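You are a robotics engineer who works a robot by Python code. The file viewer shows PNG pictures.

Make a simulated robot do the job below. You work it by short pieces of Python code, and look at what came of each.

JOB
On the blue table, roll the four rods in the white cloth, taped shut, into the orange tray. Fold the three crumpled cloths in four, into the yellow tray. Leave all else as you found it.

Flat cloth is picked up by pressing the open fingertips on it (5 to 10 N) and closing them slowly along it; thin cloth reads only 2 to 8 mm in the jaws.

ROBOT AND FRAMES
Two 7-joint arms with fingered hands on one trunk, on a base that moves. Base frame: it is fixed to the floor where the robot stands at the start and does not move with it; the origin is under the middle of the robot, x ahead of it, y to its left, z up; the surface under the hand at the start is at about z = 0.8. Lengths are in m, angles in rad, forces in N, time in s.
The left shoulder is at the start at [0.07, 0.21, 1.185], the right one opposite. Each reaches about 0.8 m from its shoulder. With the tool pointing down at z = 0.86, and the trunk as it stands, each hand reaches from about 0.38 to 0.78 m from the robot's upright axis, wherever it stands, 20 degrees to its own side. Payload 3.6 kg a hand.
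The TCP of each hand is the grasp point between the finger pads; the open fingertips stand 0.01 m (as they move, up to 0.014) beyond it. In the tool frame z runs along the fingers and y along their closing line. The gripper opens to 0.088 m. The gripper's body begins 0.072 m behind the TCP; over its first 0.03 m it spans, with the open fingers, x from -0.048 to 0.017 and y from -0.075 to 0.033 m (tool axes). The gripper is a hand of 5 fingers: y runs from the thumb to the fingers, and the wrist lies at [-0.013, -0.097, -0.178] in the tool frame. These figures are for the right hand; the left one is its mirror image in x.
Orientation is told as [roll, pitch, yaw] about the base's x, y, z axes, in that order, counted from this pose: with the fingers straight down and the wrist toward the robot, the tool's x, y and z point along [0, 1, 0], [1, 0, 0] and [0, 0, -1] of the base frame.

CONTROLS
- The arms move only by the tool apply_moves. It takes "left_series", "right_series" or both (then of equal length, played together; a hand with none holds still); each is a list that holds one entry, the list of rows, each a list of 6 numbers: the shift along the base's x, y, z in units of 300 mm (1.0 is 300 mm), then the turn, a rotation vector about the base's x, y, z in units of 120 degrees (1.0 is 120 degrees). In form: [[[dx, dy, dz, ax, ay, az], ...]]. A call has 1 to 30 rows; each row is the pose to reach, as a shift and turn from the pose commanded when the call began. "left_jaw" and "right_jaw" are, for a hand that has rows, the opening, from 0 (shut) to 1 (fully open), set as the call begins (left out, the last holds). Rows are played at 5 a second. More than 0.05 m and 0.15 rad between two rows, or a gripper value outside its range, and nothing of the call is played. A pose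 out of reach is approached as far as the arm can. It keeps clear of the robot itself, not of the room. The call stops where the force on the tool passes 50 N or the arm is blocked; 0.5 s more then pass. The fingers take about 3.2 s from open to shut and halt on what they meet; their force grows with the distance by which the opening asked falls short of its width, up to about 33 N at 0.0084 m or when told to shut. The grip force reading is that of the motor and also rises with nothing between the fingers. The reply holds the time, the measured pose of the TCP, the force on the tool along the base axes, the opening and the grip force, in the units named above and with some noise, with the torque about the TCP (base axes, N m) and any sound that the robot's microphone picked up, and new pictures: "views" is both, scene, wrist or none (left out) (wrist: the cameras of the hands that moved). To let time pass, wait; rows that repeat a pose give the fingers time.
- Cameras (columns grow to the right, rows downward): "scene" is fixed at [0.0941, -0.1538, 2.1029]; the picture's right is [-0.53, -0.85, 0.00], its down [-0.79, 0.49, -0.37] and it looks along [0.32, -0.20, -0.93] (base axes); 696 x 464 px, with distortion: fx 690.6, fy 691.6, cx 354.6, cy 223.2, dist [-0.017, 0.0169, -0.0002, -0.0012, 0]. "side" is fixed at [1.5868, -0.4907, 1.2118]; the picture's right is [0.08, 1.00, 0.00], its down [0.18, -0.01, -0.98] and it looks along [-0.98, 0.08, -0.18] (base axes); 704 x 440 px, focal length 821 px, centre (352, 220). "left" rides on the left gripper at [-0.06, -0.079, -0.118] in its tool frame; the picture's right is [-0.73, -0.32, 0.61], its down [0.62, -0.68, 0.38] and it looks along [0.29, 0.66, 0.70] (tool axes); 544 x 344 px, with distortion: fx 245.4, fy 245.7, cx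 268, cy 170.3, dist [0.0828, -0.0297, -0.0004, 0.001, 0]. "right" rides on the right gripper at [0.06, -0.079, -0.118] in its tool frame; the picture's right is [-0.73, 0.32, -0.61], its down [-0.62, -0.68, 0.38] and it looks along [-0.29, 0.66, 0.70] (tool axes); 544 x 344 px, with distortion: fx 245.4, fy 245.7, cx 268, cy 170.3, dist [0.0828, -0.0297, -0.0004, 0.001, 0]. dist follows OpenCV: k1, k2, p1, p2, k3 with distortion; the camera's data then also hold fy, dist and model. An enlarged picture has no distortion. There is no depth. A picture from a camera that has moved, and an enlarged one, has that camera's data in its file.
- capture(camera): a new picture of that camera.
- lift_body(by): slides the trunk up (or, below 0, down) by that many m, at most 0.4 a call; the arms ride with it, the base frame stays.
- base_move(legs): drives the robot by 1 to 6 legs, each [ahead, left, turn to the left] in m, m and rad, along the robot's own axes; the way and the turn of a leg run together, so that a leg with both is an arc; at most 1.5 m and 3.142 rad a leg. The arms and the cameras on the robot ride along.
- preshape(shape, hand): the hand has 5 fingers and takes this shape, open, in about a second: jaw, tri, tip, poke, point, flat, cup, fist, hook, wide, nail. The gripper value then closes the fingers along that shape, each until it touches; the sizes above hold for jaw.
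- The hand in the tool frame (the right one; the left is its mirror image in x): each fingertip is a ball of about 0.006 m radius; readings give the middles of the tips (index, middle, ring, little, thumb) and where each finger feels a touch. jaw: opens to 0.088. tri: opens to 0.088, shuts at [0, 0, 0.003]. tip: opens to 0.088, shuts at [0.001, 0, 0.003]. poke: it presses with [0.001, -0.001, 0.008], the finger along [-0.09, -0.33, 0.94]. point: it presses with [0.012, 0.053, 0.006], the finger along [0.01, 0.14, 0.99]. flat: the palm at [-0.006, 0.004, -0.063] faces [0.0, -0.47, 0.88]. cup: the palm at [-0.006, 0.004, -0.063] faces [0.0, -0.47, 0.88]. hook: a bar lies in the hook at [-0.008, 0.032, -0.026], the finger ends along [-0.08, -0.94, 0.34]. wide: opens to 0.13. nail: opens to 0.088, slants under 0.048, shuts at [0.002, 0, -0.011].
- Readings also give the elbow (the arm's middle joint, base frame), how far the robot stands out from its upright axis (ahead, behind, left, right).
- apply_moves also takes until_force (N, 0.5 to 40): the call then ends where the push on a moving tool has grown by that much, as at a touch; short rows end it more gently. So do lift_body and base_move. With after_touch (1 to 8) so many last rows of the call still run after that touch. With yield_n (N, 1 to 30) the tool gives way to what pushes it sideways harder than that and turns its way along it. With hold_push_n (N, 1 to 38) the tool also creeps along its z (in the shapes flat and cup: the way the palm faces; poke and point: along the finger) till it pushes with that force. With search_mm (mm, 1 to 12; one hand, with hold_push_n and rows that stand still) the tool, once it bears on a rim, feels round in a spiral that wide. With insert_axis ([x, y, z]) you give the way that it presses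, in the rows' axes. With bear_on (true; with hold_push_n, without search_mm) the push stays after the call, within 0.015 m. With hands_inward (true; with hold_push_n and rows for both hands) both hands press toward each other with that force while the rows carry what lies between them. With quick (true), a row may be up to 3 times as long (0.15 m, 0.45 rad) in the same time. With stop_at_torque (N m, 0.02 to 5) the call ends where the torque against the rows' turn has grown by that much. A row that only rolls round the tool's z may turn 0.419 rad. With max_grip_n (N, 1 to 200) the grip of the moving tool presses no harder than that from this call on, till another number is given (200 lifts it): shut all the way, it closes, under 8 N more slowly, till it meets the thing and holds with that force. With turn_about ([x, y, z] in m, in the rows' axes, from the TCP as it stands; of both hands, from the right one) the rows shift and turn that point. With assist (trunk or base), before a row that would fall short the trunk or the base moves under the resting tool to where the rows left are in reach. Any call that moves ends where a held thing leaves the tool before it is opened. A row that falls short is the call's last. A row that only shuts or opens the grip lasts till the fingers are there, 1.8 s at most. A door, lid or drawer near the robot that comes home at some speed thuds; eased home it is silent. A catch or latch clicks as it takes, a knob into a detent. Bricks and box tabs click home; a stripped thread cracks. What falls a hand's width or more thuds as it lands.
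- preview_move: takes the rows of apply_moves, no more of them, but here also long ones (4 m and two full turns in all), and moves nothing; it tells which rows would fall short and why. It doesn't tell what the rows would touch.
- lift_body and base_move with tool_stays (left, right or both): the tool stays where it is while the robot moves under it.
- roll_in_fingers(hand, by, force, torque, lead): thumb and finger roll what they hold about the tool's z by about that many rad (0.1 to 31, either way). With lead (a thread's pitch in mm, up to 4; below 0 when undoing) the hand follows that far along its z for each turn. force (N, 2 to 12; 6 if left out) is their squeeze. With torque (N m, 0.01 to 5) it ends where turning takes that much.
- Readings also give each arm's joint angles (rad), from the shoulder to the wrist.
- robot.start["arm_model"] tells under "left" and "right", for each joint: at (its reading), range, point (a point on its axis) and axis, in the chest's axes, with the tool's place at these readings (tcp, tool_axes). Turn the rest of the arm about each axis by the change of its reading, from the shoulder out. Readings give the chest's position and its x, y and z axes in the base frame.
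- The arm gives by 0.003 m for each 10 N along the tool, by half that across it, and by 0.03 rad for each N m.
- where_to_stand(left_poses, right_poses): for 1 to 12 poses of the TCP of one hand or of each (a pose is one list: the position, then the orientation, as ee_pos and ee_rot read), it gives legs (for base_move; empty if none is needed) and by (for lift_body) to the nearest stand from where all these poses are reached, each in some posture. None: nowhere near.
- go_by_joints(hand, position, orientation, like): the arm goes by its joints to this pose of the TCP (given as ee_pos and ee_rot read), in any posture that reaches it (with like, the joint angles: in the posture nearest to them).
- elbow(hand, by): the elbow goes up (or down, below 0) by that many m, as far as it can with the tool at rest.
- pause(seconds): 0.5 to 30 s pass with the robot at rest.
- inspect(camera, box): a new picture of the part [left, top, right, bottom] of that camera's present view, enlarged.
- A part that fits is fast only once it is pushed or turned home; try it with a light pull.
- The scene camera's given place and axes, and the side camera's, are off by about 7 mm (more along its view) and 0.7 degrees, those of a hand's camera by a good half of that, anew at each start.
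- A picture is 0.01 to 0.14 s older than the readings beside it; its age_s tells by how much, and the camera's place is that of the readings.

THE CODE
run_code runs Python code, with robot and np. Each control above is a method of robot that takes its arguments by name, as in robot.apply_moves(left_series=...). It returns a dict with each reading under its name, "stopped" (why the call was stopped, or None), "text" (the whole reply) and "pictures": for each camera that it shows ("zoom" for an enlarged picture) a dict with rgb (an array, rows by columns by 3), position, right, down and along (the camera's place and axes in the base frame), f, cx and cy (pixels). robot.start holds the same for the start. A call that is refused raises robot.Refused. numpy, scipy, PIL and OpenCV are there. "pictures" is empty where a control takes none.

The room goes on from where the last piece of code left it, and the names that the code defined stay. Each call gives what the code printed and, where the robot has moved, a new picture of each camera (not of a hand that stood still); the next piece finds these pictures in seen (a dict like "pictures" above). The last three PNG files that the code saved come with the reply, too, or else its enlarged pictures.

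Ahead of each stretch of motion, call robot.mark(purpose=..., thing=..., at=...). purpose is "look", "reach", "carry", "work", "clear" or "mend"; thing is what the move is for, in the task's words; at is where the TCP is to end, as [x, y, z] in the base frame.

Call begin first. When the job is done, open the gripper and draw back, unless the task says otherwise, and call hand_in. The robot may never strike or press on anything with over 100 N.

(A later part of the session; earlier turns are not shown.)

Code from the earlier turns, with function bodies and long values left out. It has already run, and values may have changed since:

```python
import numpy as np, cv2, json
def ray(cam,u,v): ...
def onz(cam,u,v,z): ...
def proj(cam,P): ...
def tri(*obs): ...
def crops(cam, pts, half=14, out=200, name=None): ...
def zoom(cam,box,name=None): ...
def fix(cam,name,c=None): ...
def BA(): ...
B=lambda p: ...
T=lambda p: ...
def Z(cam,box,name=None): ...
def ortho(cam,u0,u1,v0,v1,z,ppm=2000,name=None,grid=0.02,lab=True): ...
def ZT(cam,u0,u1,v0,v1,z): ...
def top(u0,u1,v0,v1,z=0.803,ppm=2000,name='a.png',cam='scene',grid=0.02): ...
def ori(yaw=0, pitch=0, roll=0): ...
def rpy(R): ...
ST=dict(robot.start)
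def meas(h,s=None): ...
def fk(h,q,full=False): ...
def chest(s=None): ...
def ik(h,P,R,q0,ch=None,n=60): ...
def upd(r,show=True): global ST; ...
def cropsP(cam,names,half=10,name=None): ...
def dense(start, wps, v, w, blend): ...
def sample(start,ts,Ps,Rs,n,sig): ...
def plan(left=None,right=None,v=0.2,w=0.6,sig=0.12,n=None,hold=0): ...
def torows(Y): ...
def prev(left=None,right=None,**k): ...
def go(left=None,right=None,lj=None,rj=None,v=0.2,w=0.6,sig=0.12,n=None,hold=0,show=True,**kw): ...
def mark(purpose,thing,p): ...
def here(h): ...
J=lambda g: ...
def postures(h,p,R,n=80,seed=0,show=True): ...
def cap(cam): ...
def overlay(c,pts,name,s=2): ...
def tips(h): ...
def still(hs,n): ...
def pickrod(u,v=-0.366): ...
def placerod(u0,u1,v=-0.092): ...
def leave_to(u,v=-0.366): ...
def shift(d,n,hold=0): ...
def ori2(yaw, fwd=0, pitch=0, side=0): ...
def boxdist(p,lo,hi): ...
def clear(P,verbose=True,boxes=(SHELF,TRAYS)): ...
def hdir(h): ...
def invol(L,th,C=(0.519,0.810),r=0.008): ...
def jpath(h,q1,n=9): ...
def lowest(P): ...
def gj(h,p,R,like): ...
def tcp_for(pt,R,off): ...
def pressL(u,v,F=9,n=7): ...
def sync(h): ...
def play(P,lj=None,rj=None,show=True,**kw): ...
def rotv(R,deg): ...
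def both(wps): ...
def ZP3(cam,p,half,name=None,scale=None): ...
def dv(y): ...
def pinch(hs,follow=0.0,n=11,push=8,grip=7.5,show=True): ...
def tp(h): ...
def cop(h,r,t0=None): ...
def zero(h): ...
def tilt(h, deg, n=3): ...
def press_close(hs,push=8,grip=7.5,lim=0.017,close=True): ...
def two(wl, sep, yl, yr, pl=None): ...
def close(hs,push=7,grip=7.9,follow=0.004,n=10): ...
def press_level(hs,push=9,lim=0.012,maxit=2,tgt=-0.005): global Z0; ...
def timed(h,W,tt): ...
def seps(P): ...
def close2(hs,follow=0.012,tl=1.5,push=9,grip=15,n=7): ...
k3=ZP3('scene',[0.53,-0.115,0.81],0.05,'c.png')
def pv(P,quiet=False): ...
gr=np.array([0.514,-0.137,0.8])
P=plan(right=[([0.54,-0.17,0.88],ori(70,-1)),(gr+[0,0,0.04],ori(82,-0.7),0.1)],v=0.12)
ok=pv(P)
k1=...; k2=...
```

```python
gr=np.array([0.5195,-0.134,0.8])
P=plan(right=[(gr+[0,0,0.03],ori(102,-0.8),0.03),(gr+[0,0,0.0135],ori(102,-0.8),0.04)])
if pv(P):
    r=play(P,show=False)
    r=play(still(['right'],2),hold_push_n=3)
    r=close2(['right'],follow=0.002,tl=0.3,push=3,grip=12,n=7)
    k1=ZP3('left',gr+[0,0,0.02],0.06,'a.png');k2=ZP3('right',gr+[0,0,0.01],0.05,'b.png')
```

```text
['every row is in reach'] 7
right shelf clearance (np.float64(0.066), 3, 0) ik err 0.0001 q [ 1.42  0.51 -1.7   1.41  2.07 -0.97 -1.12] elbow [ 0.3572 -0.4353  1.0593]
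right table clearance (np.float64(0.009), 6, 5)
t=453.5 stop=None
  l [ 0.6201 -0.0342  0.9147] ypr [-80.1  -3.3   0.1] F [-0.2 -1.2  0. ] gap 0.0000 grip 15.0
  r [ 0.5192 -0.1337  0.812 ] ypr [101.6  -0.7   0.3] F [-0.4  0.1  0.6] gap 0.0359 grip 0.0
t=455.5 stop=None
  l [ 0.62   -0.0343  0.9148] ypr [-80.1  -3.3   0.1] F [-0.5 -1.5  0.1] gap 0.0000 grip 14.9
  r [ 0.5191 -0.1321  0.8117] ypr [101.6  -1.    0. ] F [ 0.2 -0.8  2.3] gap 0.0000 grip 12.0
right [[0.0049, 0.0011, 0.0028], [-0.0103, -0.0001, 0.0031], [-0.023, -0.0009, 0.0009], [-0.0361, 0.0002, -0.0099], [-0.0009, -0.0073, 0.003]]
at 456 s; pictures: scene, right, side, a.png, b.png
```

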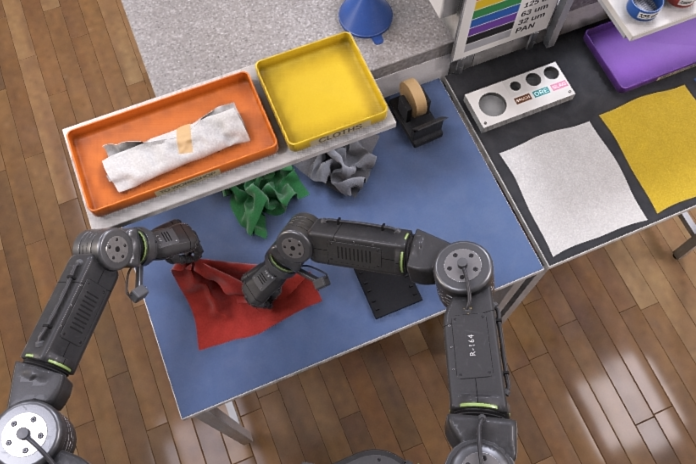

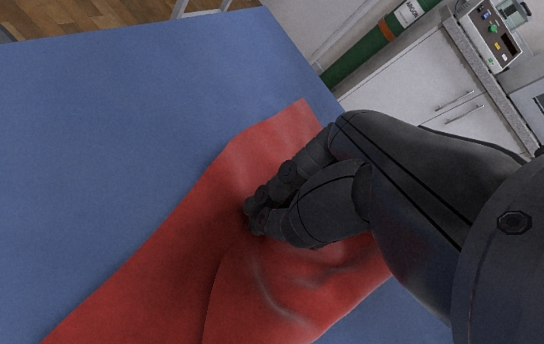

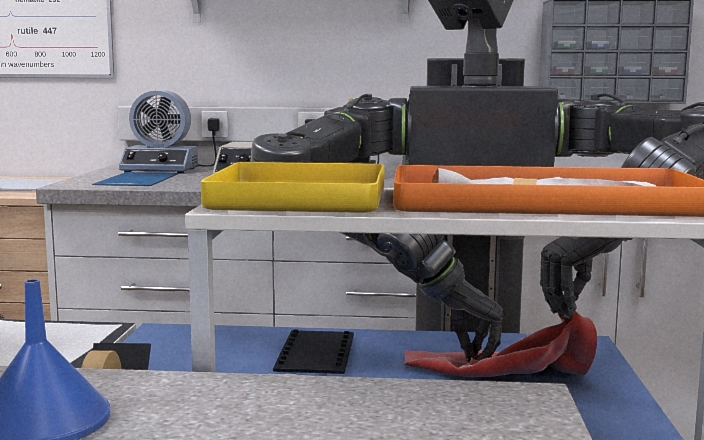

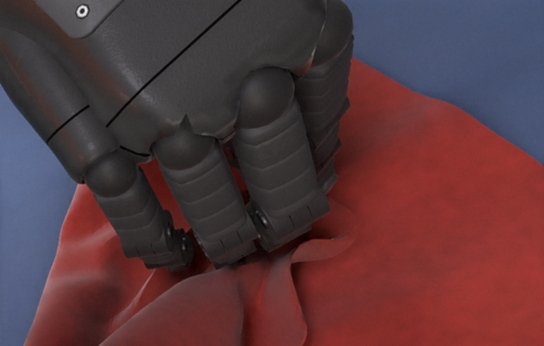

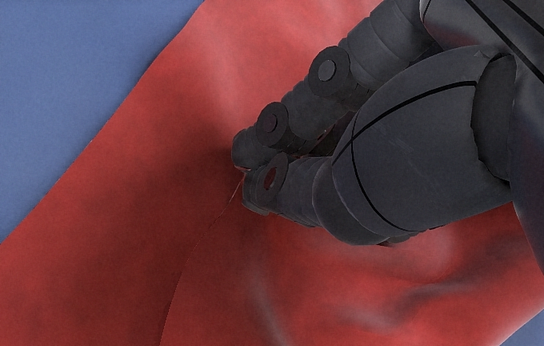

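```python
P=plan(right=[([0.521,-0.134,0.835],ori(102,-1),0.05),([0.555,-0.185,0.875],ori2(100,6,-1),0.09)])
if pv(P):
    r=play(P)
    k1=ZP3('left',here('right')+[0,0.02,-0.03],0.08,'a.png');k2=ZP3('right',here('right')+[0,0.01,-0.02],0.07,'b.png');top(0.36,0.70,-0.33,0.1,0.803,2000,'c.png');
```

```text
['every row is in reach'] 9
right shelf clearance (np.float64(0.04), 8, 0) ik err 0.0002 q [ 1.52  0.63 -1.66  1.43  2.08 -1.03 -1.17] elbow [ 0.3437 -0.4678  1.0902]
right table clearance (np.float64(0.009), 0, 5)
t=458.5 stop=None
  l [ 0.6201 -0.0344  0.9146] ypr [-80.1  -3.3   0.1] F [-0.1 -1.2 -0.1] gap 0.0000 grip 15.2
  r [ 0.5544 -0.1853  0.8743] ypr [99.9  0.4 -5.6] F [-0.3  0.7  0.4] gap 0.0000 grip 12.3
at 459 s; pictures: scene, right, side, a.png, b.png, c.png
```

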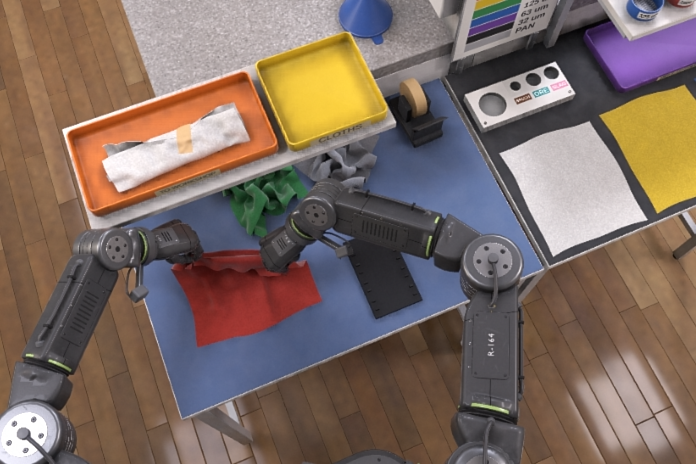

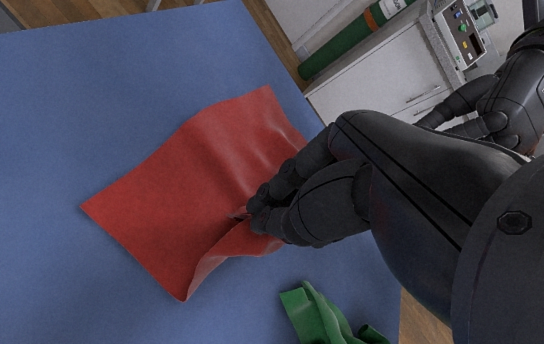

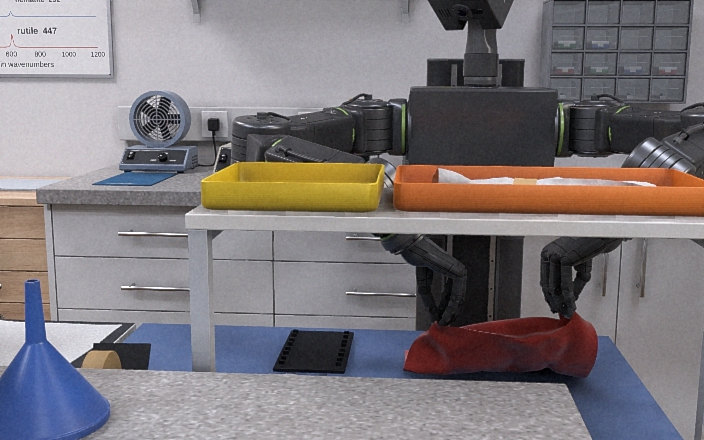

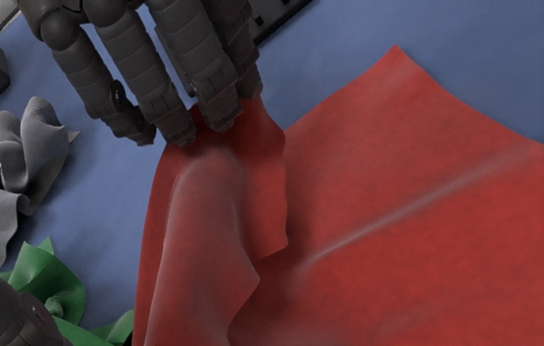

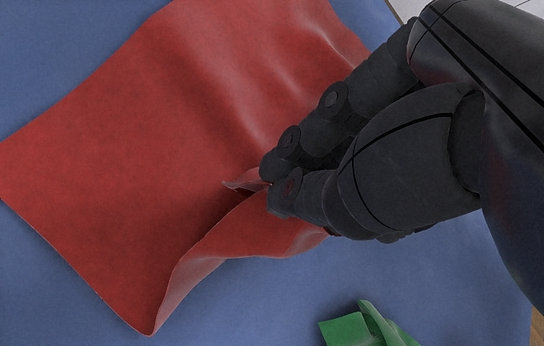

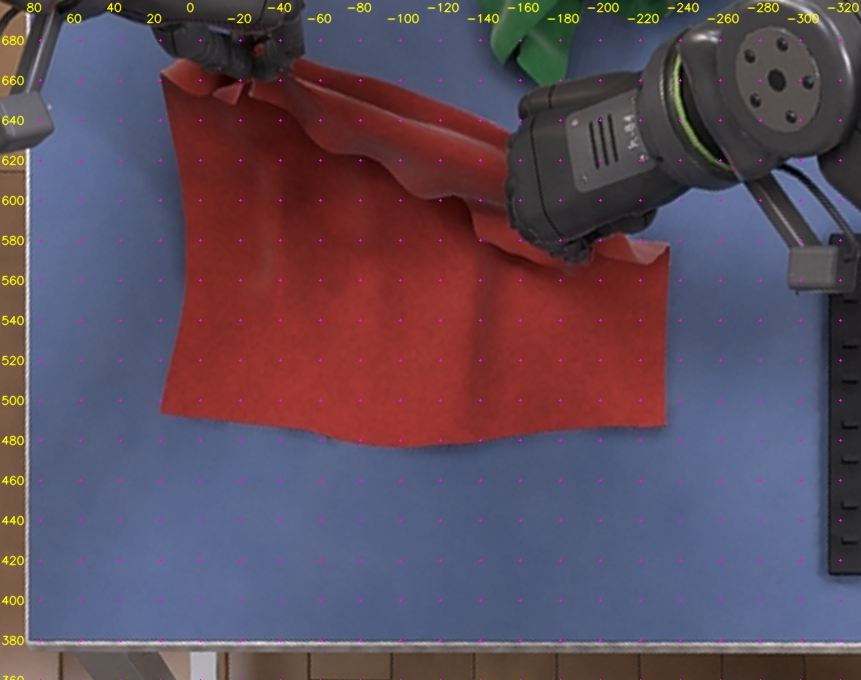

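```python
Rw=[([0.63,-0.222,0.872],ori2(98,16,-1))]
Lw=[([0.615,-0.036,0.915],ori2(-78,3,-3))]
P=plan(left=timed('left',Lw,[1.0]),right=timed('right',Rw,[1.0]));seps(P)
ok=pv(P)
print([ (j['range']) for j in robot.start['arm_model']['right']['joints']] if 'joints' in robot.start['arm_model']['right'] else robot.start['arm_model']['right'].keys())
for y in(120,135,150): print(y,ik('right',B([0.55,-0.226,0.825]),ori(y,0),np.array(ST['right_joint angles']),n=80)[:2])
```

```text
sep [0.169 0.17  0.173 0.178 0.184 0.189 0.191]
['every row is in reach'] 7
left shelf clearance (np.float64(-0.004), 0, 0) ik err 0.0002 q [ 1.64  0.52 -1.75  1.25  2.15 -0.89 -0.86] elbow [0.3594 0.2393 1.1179]
right shelf clearance (np.float64(-0.0), 6, 0) ik err 0.0001 q [ 1.49  0.59 -1.61  1.18  2.07 -1.01 -1.4 ] elbow [ 0.3501 -0.4561  1.0812]
hands apart 0.054 2
left table clearance (np.float64(0.112), 0, 5)
right table clearance (np.float64(0.068), 6, 5)
dict_keys(['at', 'range', 'point', 'axis', 'slides', 'tcp', 'tool_axes'])
120 (array([ 1.4225,  0.5258, -1.6522,  1.1078,  2.1841, -1.371 , -1.6373]), np.float64(6.0542761802868005e-05))
135 (array([ 1.6207,  0.3631, -2.1111,  0.959 ,  2.5568, -1.4137, -2.0215]), np.float64(0.00012983231675768117))
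150 (array([ 1.7621,  0.198 , -2.5144,  0.9559,  2.8623, -1.4137, -2.367 ]), np.float64(0.012596378278312882))
at 459 s; pictures: scene, side
```

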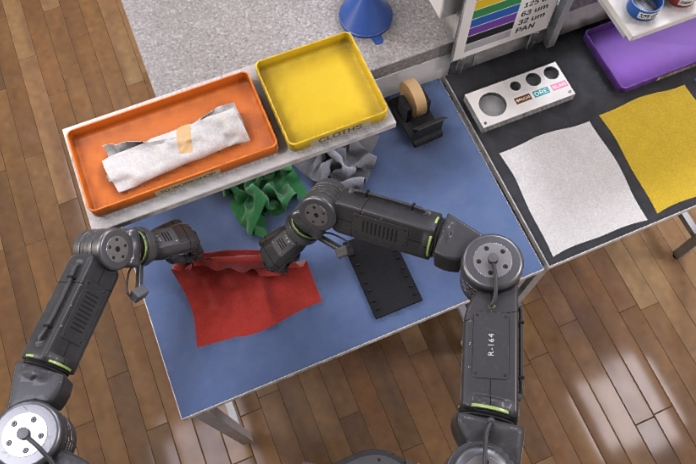

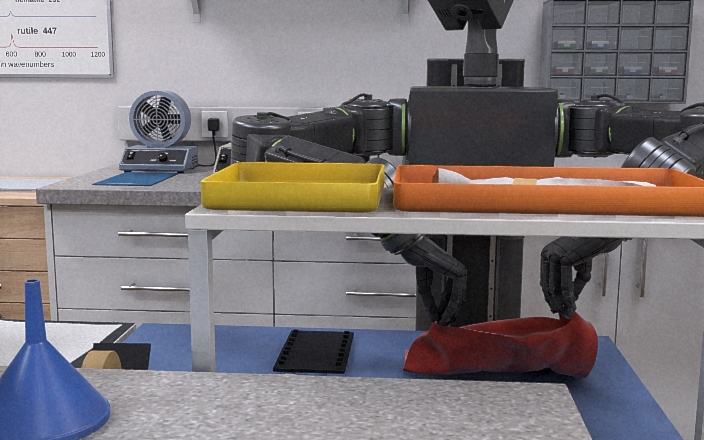

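```python
Rw=[([0.623,-0.219,0.872],ori2(95,19,-1)),([0.585,-0.221,0.862],ori2(106,10,-1)),([0.548,-0.222,0.838],ori2(120,0,-1))]
Lw=[([0.605,-0.036,0.915],ori2(-78,5,-3)),([0.55,-0.038,0.885],ori2(-84,2,-2)),([0.503,-0.04,0.838],ori2(-88,0,-1))]
tt=[1.0,0.7,0.8]
P=plan(left=timed('left',Lw,tt),right=timed('right',Rw,tt));seps(P)
pv(P);ok=pv({'right':P['right']})
if ok:
    r=play(P)
    k1=ZP3('left',[0.52,-0.19,0.82],0.08,'a.png');k2=ZP3('right',[0.52,-0.19,0.82],0.07,'b.png');top(0.36,0.70,-0.33,0.1,0.803,2000,'c.png');
```

```text
sep [0.169 0.17  0.172 0.175 0.181 0.186 0.188 0.188 0.188 0.188 0.187 0.187 0.187 0.187 0.187]
['every row is in reach'] 15
left shelf clearance (np.float64(-0.003), 0, 0) ik err 0.0 q [ 1.58  0.67 -1.87  1.67  2.02 -0.75 -0.8 ] elbow [0.3373 0.2796 1.0978]
right shelf clearance (np.float64(0.008), 12, 0) ik err 0.0002 q [ 1.43  0.53 -1.64  1.13  2.2  -1.39 -1.62] elbow [ 0.3561 -0.4406  1.0658]
hands apart 0.049 13
left table clearance (np.float64(0.034), 14, 5)
right table clearance (np.float64(0.034), 14, 5)
['every row is in reach'] 15
right shelf clearance (np.float64(0.008), 12, 0) ik err 0.0002 q [ 1.43  0.53 -1.64  1.13  2.2  -1.39 -1.62] elbow [ 0.3561 -0.4406  1.0658]
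right table clearance (np.float64(0.034), 14, 5)
t=462.0 stop=None
  l [ 0.503  -0.0401  0.8378] ypr [-88.  -1.   0.] F [-0.1 -0.9 -0.1] gap 0.0000 grip 14.8
  r [ 0.5475 -0.2219  0.8375] ypr [119.7  -1.    0.1] F [-0.1  0.5  0.2] gap 0.0000 grip 12.0
at 462 s; pictures: scene, right, left, side, a.png, b.png, c.png
```

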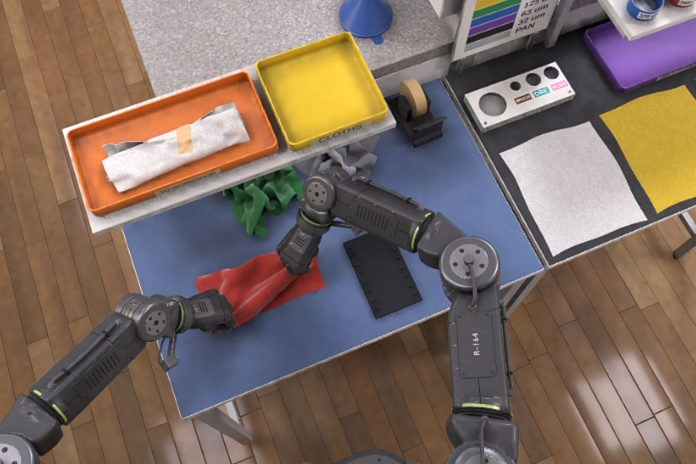

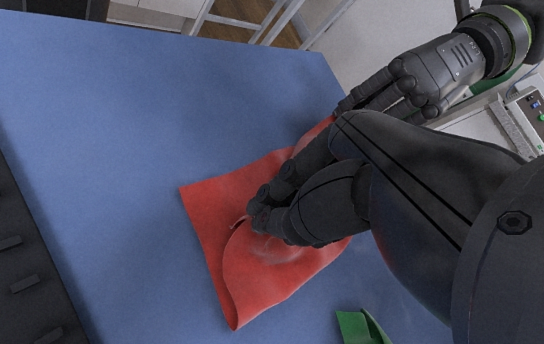

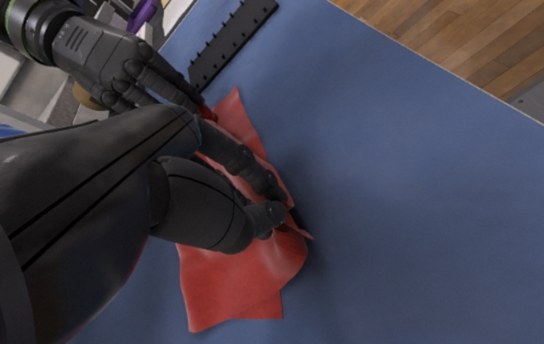

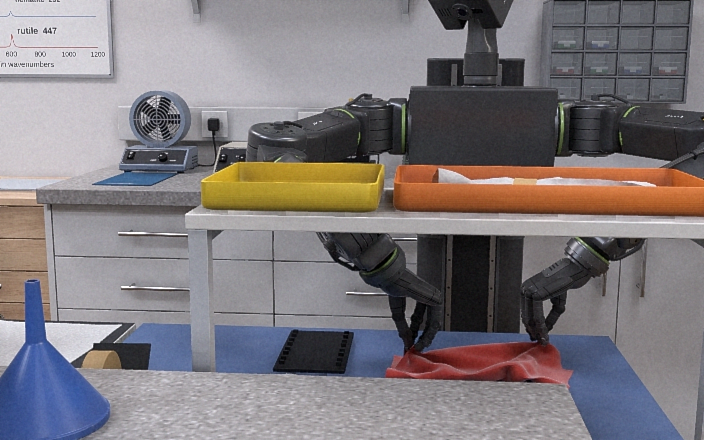

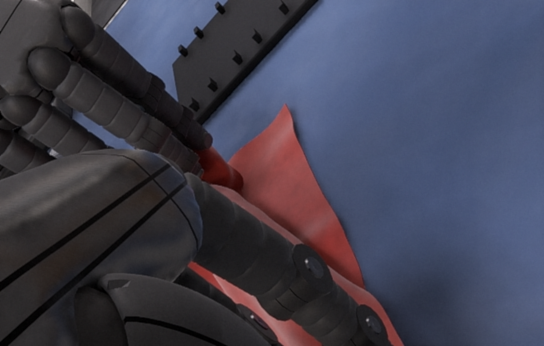

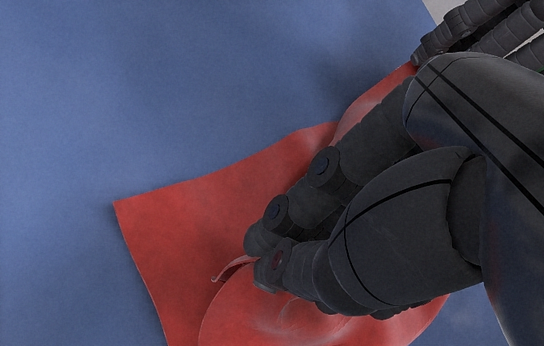

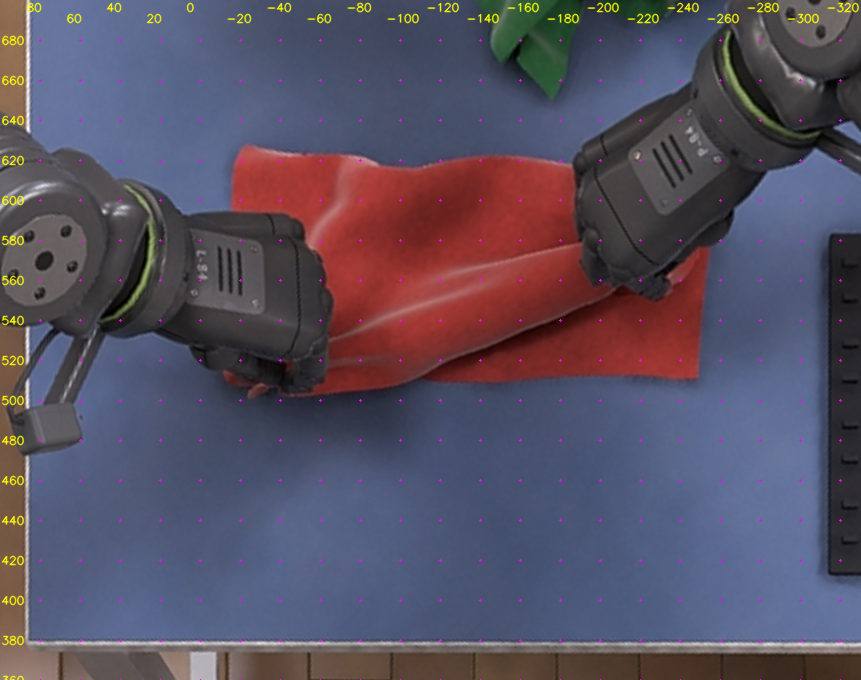

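```python
cl_=cap('left');cr_=cap('right')
print('LL',T(onz(cl_,282,318,0.803)),'foldL',T(onz(cl_,191,332,0.808)),'LR',T(onz(cr_,180,189,0.803)),'foldR',T(onz(cr_,234,331,0.808)))
Rw=[([0.563,-0.236,0.858],ori(118,-22))]
Lw=[([0.525,-0.05,0.835],ori(-88,-1))]
P=plan(left=timed('left',Lw,[0.8]),right=timed('right',Rw,[0.8]));seps(P)
if pv(P):
    r=play(P)
    k1=ZP3('left',[0.53,-0.19,0.82],0.08,'a.png');k2=ZP3('right',[0.53,-0.19,0.82],0.07,'b.png');top(0.36,0.70,-0.33,0.1,0.803,2000,'c.png');
```

```text
LL [ 0.5385 -0.0006  0.803 ] foldL [ 0.6159 -0.0212  0.808 ] LR [ 0.5061 -0.2464  0.803 ] foldR [ 0.5959 -0.2581  0.808 ]
sep [0.188 0.188 0.189 0.19  0.191 0.191]
['right hand would fall short: row 4, 5, 6 (row 4: joint 5, 6 at its end (1 is at the shoulder); short by 0.004 m and 0.052 rad; no clear posture reaches the last pose from here; it does with the base 0.1 m ahead and 0.0 to the left; it does with the tool turned by [-0.244, -0.087, 0.0] rad about the base axes; with assist the robot looks for a place from which the rows are in reach)'] 6
left shelf clearance (np.float64(0.078), 5, 0) ik err 0.0002 q [ 1.56  0.6  -1.86  1.55  2.08 -0.77 -0.86] elbow [0.3484 0.2606 1.0946]
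right shelf clearance (np.float64(0.004), 2, 0) ik err 0.0225 q [ 1.56  0.52 -2.02  0.94  2.86 -1.41 -1.95] elbow [ 0.359  -0.4387  1.0906]
hands apart 0.05 0
left table clearance (np.float64(0.031), 5, 5)
right table clearance (np.float64(0.036), 0, 5)
at 462 s; pictures: scene, side
```

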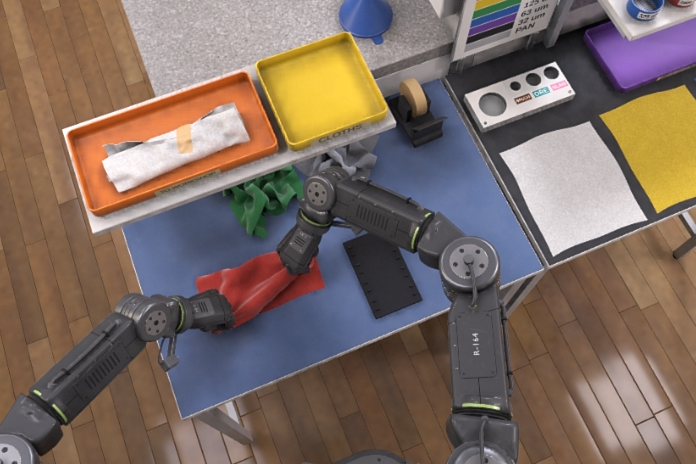

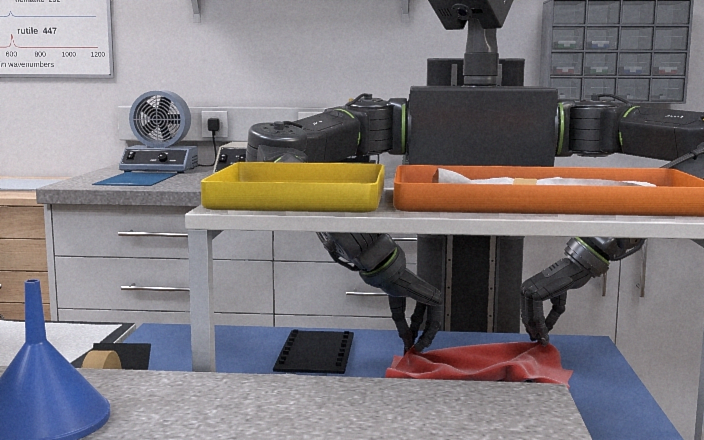

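```python
Rw=[([0.585,-0.215,0.838],ori2(100,6,-1))]
Lw=[([0.55,-0.05,0.85],ori2(-86,2,-1)),([0.61,-0.055,0.835],ori2(-84,6,-1))]
P=plan(left=timed('left',Lw,[0.5,0.6]),right=timed('right',Rw,[1.1]));seps(P)
mark('mend','red cloth',Lw[-1][0])
if pv(P):
    r=play(P)
    Rw=[([0.585,-0.217,0.845],ori2(100,6,-1)),([0.53,-0.213,0.868],ori2(86,0,-0.7))]
    Lw=[([0.61,-0.053,0.842],ori2(-84,6,-1)),([0.555,-0.035,0.868],ori2(-92,0,-0.7))]
    P=plan(left=timed('left',Lw,[0.9,0.7]),right=timed('right',Rw,[0.9,0.7]))
    if pv(P):
        r=play(P,lj=J(0.04),rj=J(0.04))
        k1=ZP3('left',[0.54,-0.02,0.81],0.06,'a.png');k2=ZP3('right',[0.52,-0.23,0.81],0.06,'b.png');top(0.36,0.70,-0.33,0.1,0.803,2000,'c.png');
```

```text
sep [0.186 0.18  0.174 0.169 0.166 0.163 0.162 0.162]
['every row is in reach'] 8
left shelf clearance (np.float64(0.024), 7, 0) ik err 0.0002 q [ 1.51  0.45 -1.79  1.2   2.11 -0.8  -1.01] elbow [0.3673 0.2176 1.0808]
right shelf clearance (np.float64(0.01), 0, 0) ik err 0.0001 q [ 1.49  0.59 -1.74  1.21  2.21 -1.04 -1.39] elbow [ 0.3499 -0.4555  1.0805]
hands apart 0.031 5
left table clearance (np.float64(0.032), 7, 5)
right table clearance (np.float64(0.034), 5, 5)
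t=464.0 stop=None
  l [ 0.6096 -0.0557  0.835 ] ypr [-84.1  -1.6   6. ] F [-1.3 -0.3 -0.3] gap 0.0000 grip 14.7
  r [ 0.5851 -0.2153  0.8373] ypr [99.9  0.1 -5.8] F [-1.  -0.1 -0.3] gap 0.0000 grip 11.7
['every row is in reach'] 10
left shelf clearance (np.float64(0.021), 4, 0) ik err 0.0001 q [ 1.57  0.57 -1.77  1.39  2.16 -0.96 -1.02] elbow [0.3536 0.2516 1.0992]
right shelf clearance (np.float64(0.017), 4, 0) ik err 0.0001 q [ 1.62  0.76 -1.84  1.59  2.13 -0.87 -0.93] elbow [ 0.322  -0.5011  1.1116]
hands apart 0.033 0
left table clearance (np.float64(0.033), 0, 5)
right table clearance (np.float64(0.034), 0, 5)
t=468.0 stop=None
  l [ 0.5551 -0.0356  0.8682] ypr [-92.1  -0.7   0.3] F [-0.7 -0.9 -0.5] gap 0.0399 grip 0.0
  r [ 0.5293 -0.2132  0.867 ] ypr [85.7 -0.7  0.1] F [-0.1  0.2 -0.3] gap 0.0396 grip 0.1
at 468 s; pictures: scene, right, left, side, a.png, b.png, c.png
```

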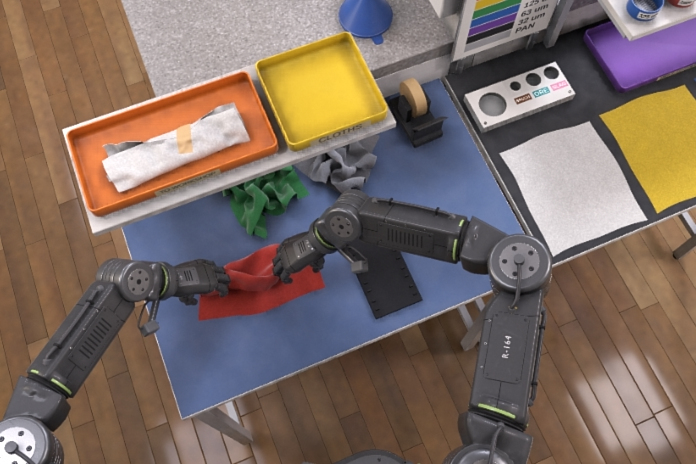

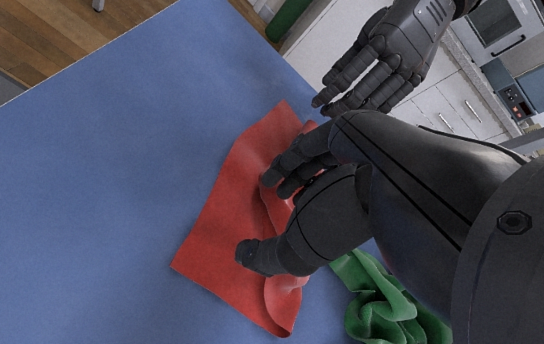

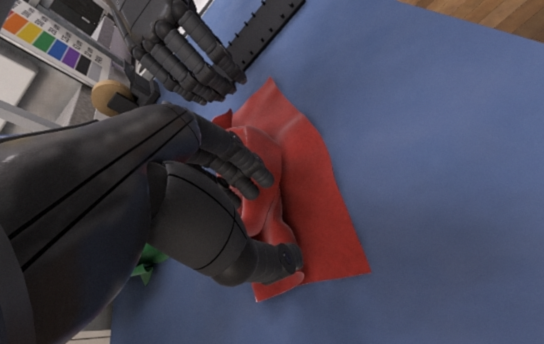

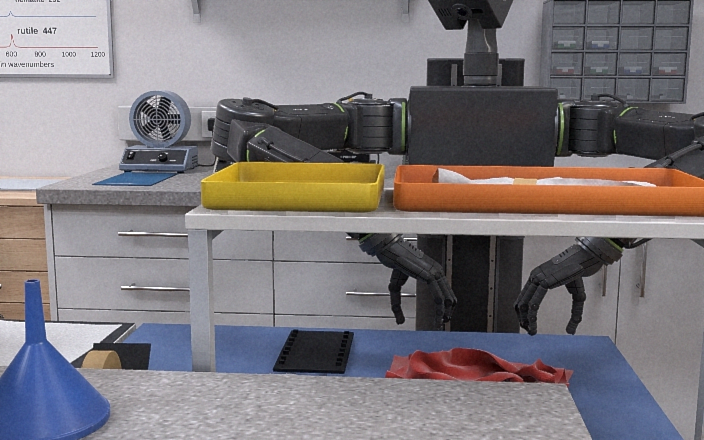

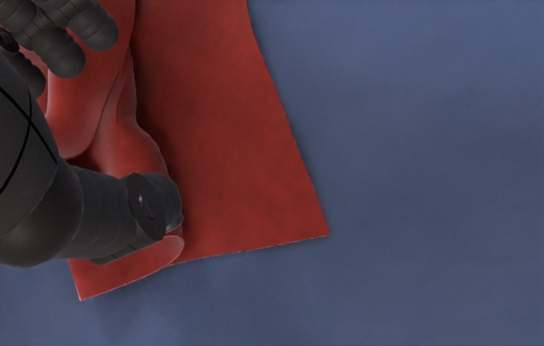

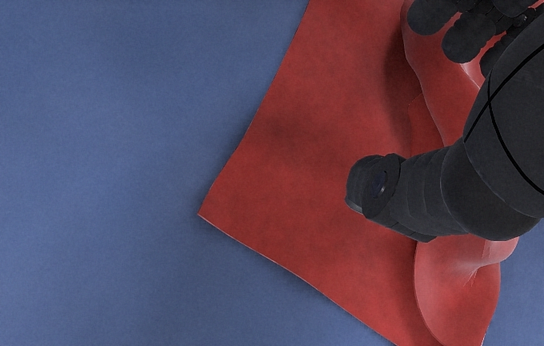

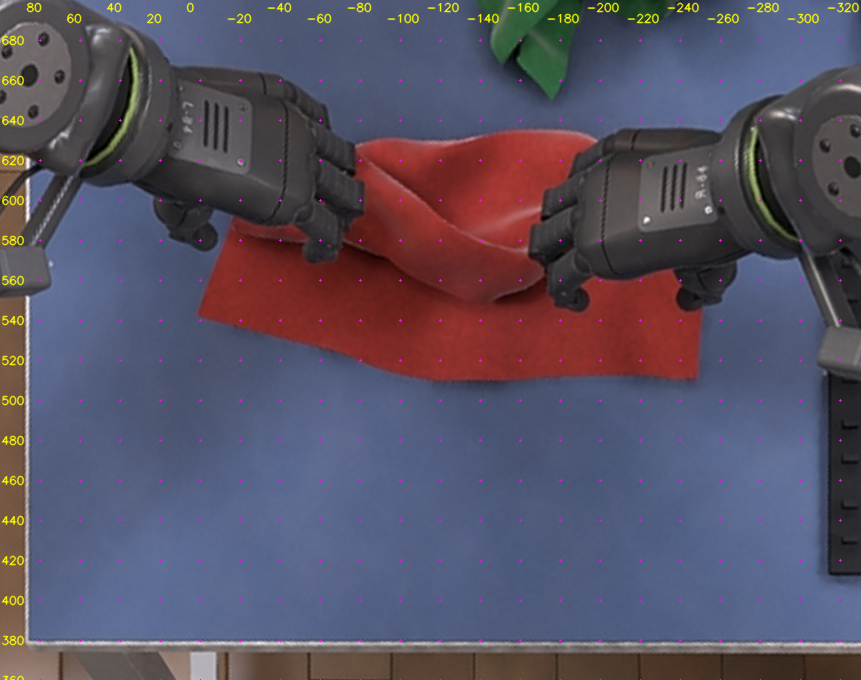

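```python
tl_=T(onz(k1,330,235,0.802));tr_=T(onz(k2,199,214,0.802));print(tl_,T(onz(k1,248,20,0.802)),tr_,T(onz(k2,300,15,0.802)))
gl=np.array([tl_[0],tl_[1],0.8])+0.009*dv(-14)+0.007*dv(-104)+0.026*dv(-100)
gr=np.array([tr_[0],tr_[1],0.8])+0.009*dv(-2)+0.007*dv(88)+0.026*dv(86)
print(gl,gr)
Lw=[(gl+[0,0,0.03],ori(-100,-0.8)),(gl+[0,0,0.012],ori(-100,-0.8))];Rw=[(gr+[0,0,0.03],ori(86,-1.0)),(gr+[0,0,0.012],ori(86,-1.0))]
P=plan(left=timed('left',Lw,[0.5,0.4]),right=timed('right',Rw,[0.5,0.4]))
if pv(P):
    mark('mend','red cloth',gr+[0,0,0.01])
    play(P,show=False)
    r=press_level(['left','right'],push=7,lim=0.012,maxit=2,tgt=-0.002)
    print(tp('left'),tp('right'))
    k1=ZP3('left',here('left'),0.05,'a.png');k2=ZP3('right',here('right'),0.05,'b.png')
```

```text
[ 0.5389 -0.0004  0.802 ] [ 0.5195 -0.0771  0.802 ] [ 0.5081 -0.2463  0.802 ] [ 0.507  -0.1679  0.802 ]
[ 0.5414 -0.035   0.8   ] [ 0.5192 -0.2137  0.8   ]
['every row is in reach'] 7
left shelf clearance (np.float64(0.036), 0, 0) ik err 0.0002 q [ 1.46  0.53 -1.77  1.32  2.17 -0.98 -1.22] elbow [0.3555 0.2421 1.0675]
right shelf clearance (np.float64(0.073), 0, 0) ik err 0.0002 q [ 1.52  0.76 -1.88  1.59  2.1  -0.76 -0.98] elbow [ 0.3213 -0.5002  1.0865]
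hands apart 0.044 5
left table clearance (np.float64(0.008), 6, 5)
right table clearance (np.float64(0.008), 6, 5)
cop {'left': (array([-0.0063, -0.0107]), np.float64(-8.2)), 'right': (array([ 0.0033, -0.0179]), np.float64(-8.3))} [None, None]
cop {'left': (array([-0.0104, -0.0257]), np.float64(-7.3)), 'right': (array([ 0.0106, -0.007 ]), np.float64(-6.0))} [None, None]
cop {'left': (array([-0.0076, -0.0075]), np.float64(-7.8)), 'right': (array([ 0.006 , -0.0279]), np.float64(-6.8))} [None, None]
[[ 0.5322 -0.0599  0.8068]
 [ 0.5457 -0.0625  0.8078]
 [ 0.5593 -0.0651  0.8106]
 [ 0.5722 -0.069   0.8206]
 [ 0.5462 -0.0089  0.8073]] [[ 0.5161 -0.1866  0.8073]
 [ 0.5307 -0.1883  0.8085]
 [ 0.5437 -0.1877  0.8115]
 [ 0.557  -0.189   0.8209]
 [ 0.5179 -0.2398  0.8079]]
at 473 s; pictures: scene, right, left, side, a.png, b.png
```

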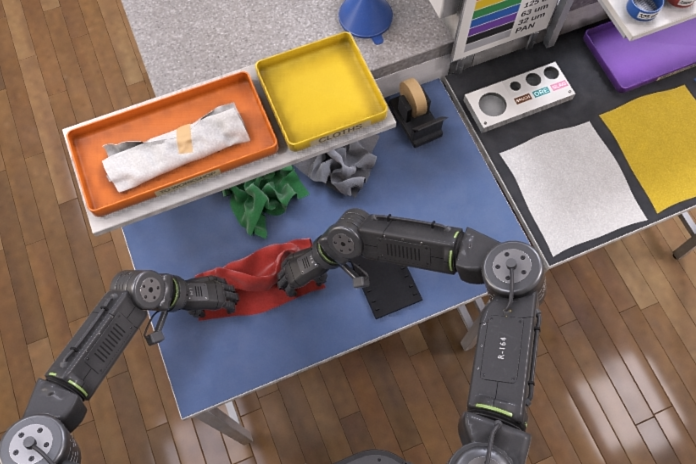

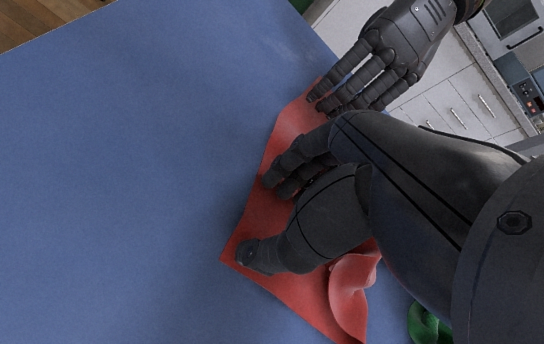

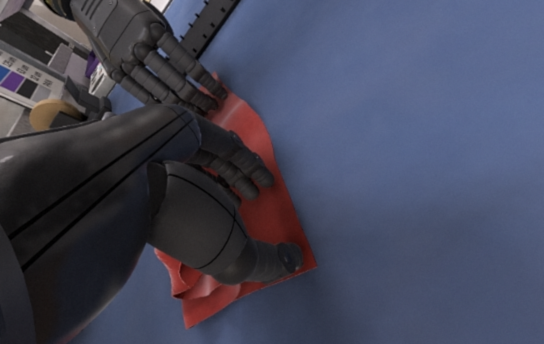

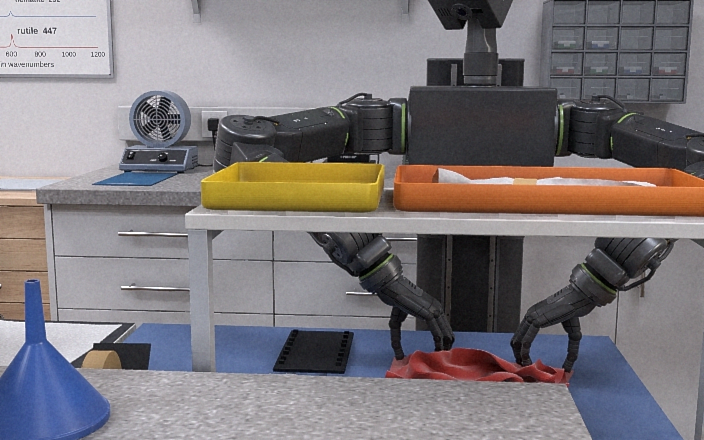

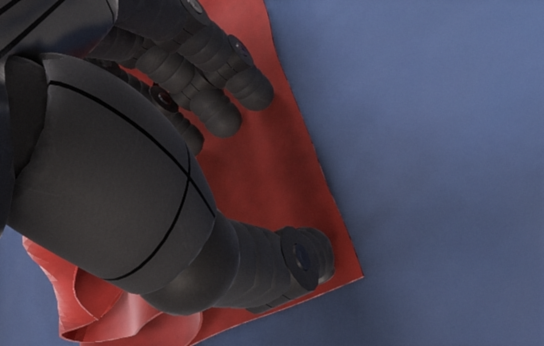

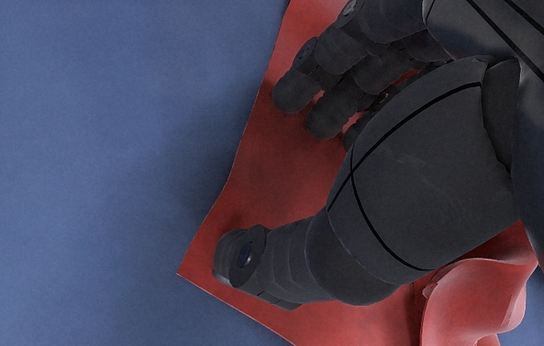

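```python
def close3(tl,follow=0.010,push=7,grip=16,n=7):
    hs=list(tl);kw={('lj' if h=='left' else 'rj'):0 for h in hs};P={}
    for h in hs:
        Y=shift(hdir(h)*follow,n-2,2);a,b=tl[h]
        Y[:,3:]=tilt(h,1,n)[:,3:]*np.interp(np.arange(n),[0,1,n-2],[a,a,b])[:,None];P[h]=Y
    r=play(P,hold_push_n=push,max_grip_n=grip,**kw)
    for h in hs: print(h,ST[h+'_fingertips'])
    return r
r=close3({'left':(0,0.5),'right':(-0.5,0)})
k1=ZP3('left',here('left'),0.05,'a.png');k2=ZP3('right',here('right'),0.05,'b.png')
```

```text
t=474.8 stop=None
  l [ 0.5401 -0.0437  0.8082] ypr [-99.8  -0.8   0. ] F [-1.   0.8  3.9] gap 0.0117 grip 15.8
  r [ 0.5205 -0.2018  0.8098] ypr [85.8 -0.3  0.2] F [-0.3 -0.9  0.9] gap 0.0094 grip 15.7
left [[-0.0047, 0.0044, 0.0011], [0.0098, 0.0012, 0.0008], [0.023, 0.0035, 0.0], [0.0359, 0.0057, -0.0099], [-0.0001, -0.0073, -0.0011]]
right [[0.0051, 0.0122, 0.0024], [-0.0087, 0.0006, 0.0022], [-0.0226, 0.0017, -0.0004], [-0.0362, 0.0041, -0.0094], [0.0016, -0.0069, -0.0002]]
at 475 s; pictures: scene, right, left, side, a.png, b.png
```

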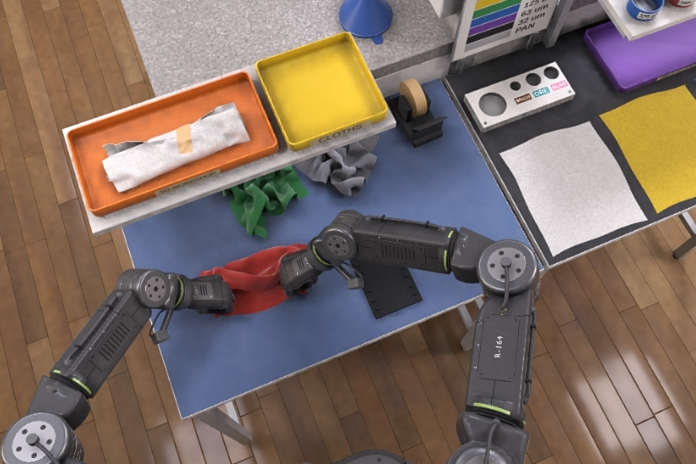

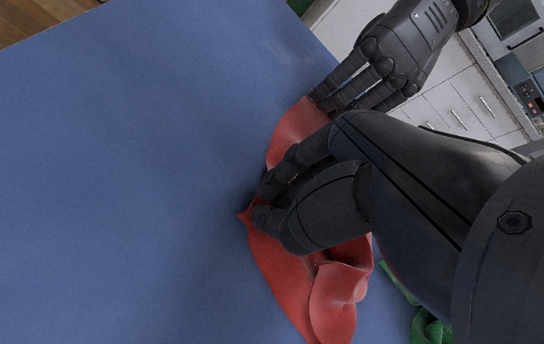

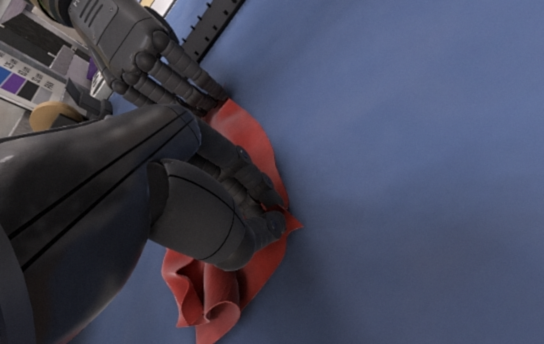

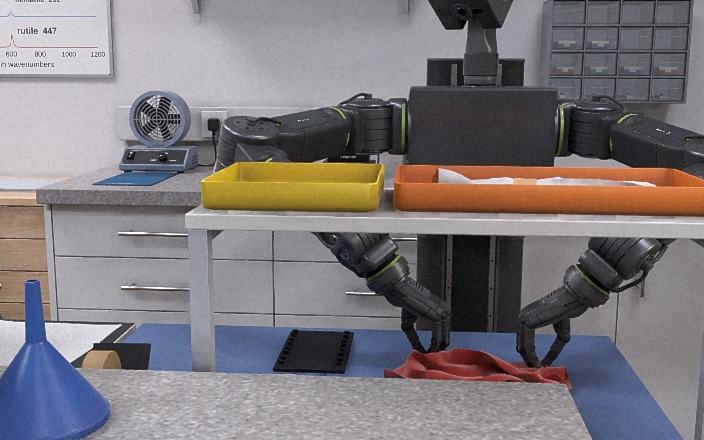

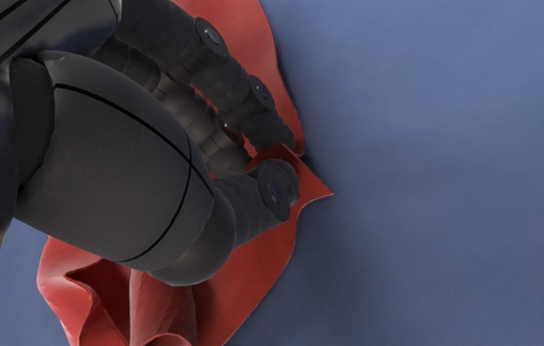

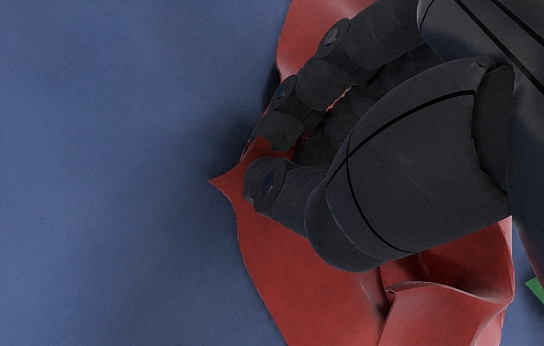

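```python
Lw=[([0.535,-0.044,0.835],ori(-98,-1)),([0.49,-0.043,0.95],ori(-88,-3)),([0.44,-0.042,1.07],ori(-78,-4))]
Rw=[([0.518,-0.203,0.835],ori(86,-1)),([0.485,-0.205,0.95],ori(82,-3)),([0.44,-0.207,1.07],ori(78,-4))]
tt=[0.5,0.8,0.9]
P=plan(left=timed('left',Lw,tt),right=timed('right',Rw,tt));seps(P)
if pv(P):
    mark('work','red cloth',Rw[-1][0])
    r=play(P)
    k1=ZP3('side',[0.45,-0.125,0.96],0.18,'a.png');k2=ZP3('scene',[0.45,-0.125,0.92],0.16,'b.png');print(ST['left_fingertips'],ST['right_fingertips'])
```

```text
sep [0.159 0.16  0.16  0.16  0.161 0.161 0.162 0.162 0.163 0.164 0.164 0.165 0.165]
['every row is in reach'] 13
left shelf clearance (np.float64(0.054), 2, 0) ik err 0.0002 q [ 2.03  0.83 -1.69  1.97  2.12 -0.96 -0.27] elbow [0.2847 0.3188 1.2039]
right shelf clearance (np.float64(0.09), 2, 0) ik err 0.0001 q [ 2.05  0.98 -1.71  1.99  2.18 -1.03 -0.4 ] elbow [ 0.255  -0.5464  1.1937]
hands apart 0.023 0
left table clearance (np.float64(0.005), 0, 5)
right table clearance (np.float64(0.008), 0, 5)
t=478.3 stop=None
  l [ 0.4396 -0.0434  1.0711] ypr [-78.1  -3.9  -0.1] F [-0.3 -1.1 -0.4] gap 0.0000 grip 15.9
  r [ 0.4401 -0.2089  1.0688] ypr [77.7 -3.8  0.2] F [-0.4  1.  -0.5] gap 0.0000 grip 15.7
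[[-0.0041, 0.0043, 0.0022], [0.0099, -0.0009, 0.0036], [0.0232, -0.0019, 0.0], [0.0361, -0.0001, -0.0102], [-0.0013, -0.0056, 0.0012]] [[0.0052, 0.0098, 0.0027], [-0.0087, -0.0023, 0.0033], [-0.0232, -0.0016, 0.0004], [-0.0358, 0.0014, -0.01], [0.002, -0.0038, 0.0008]]
at 479 s; pictures: scene, right, left, side, a.png, b.png
```

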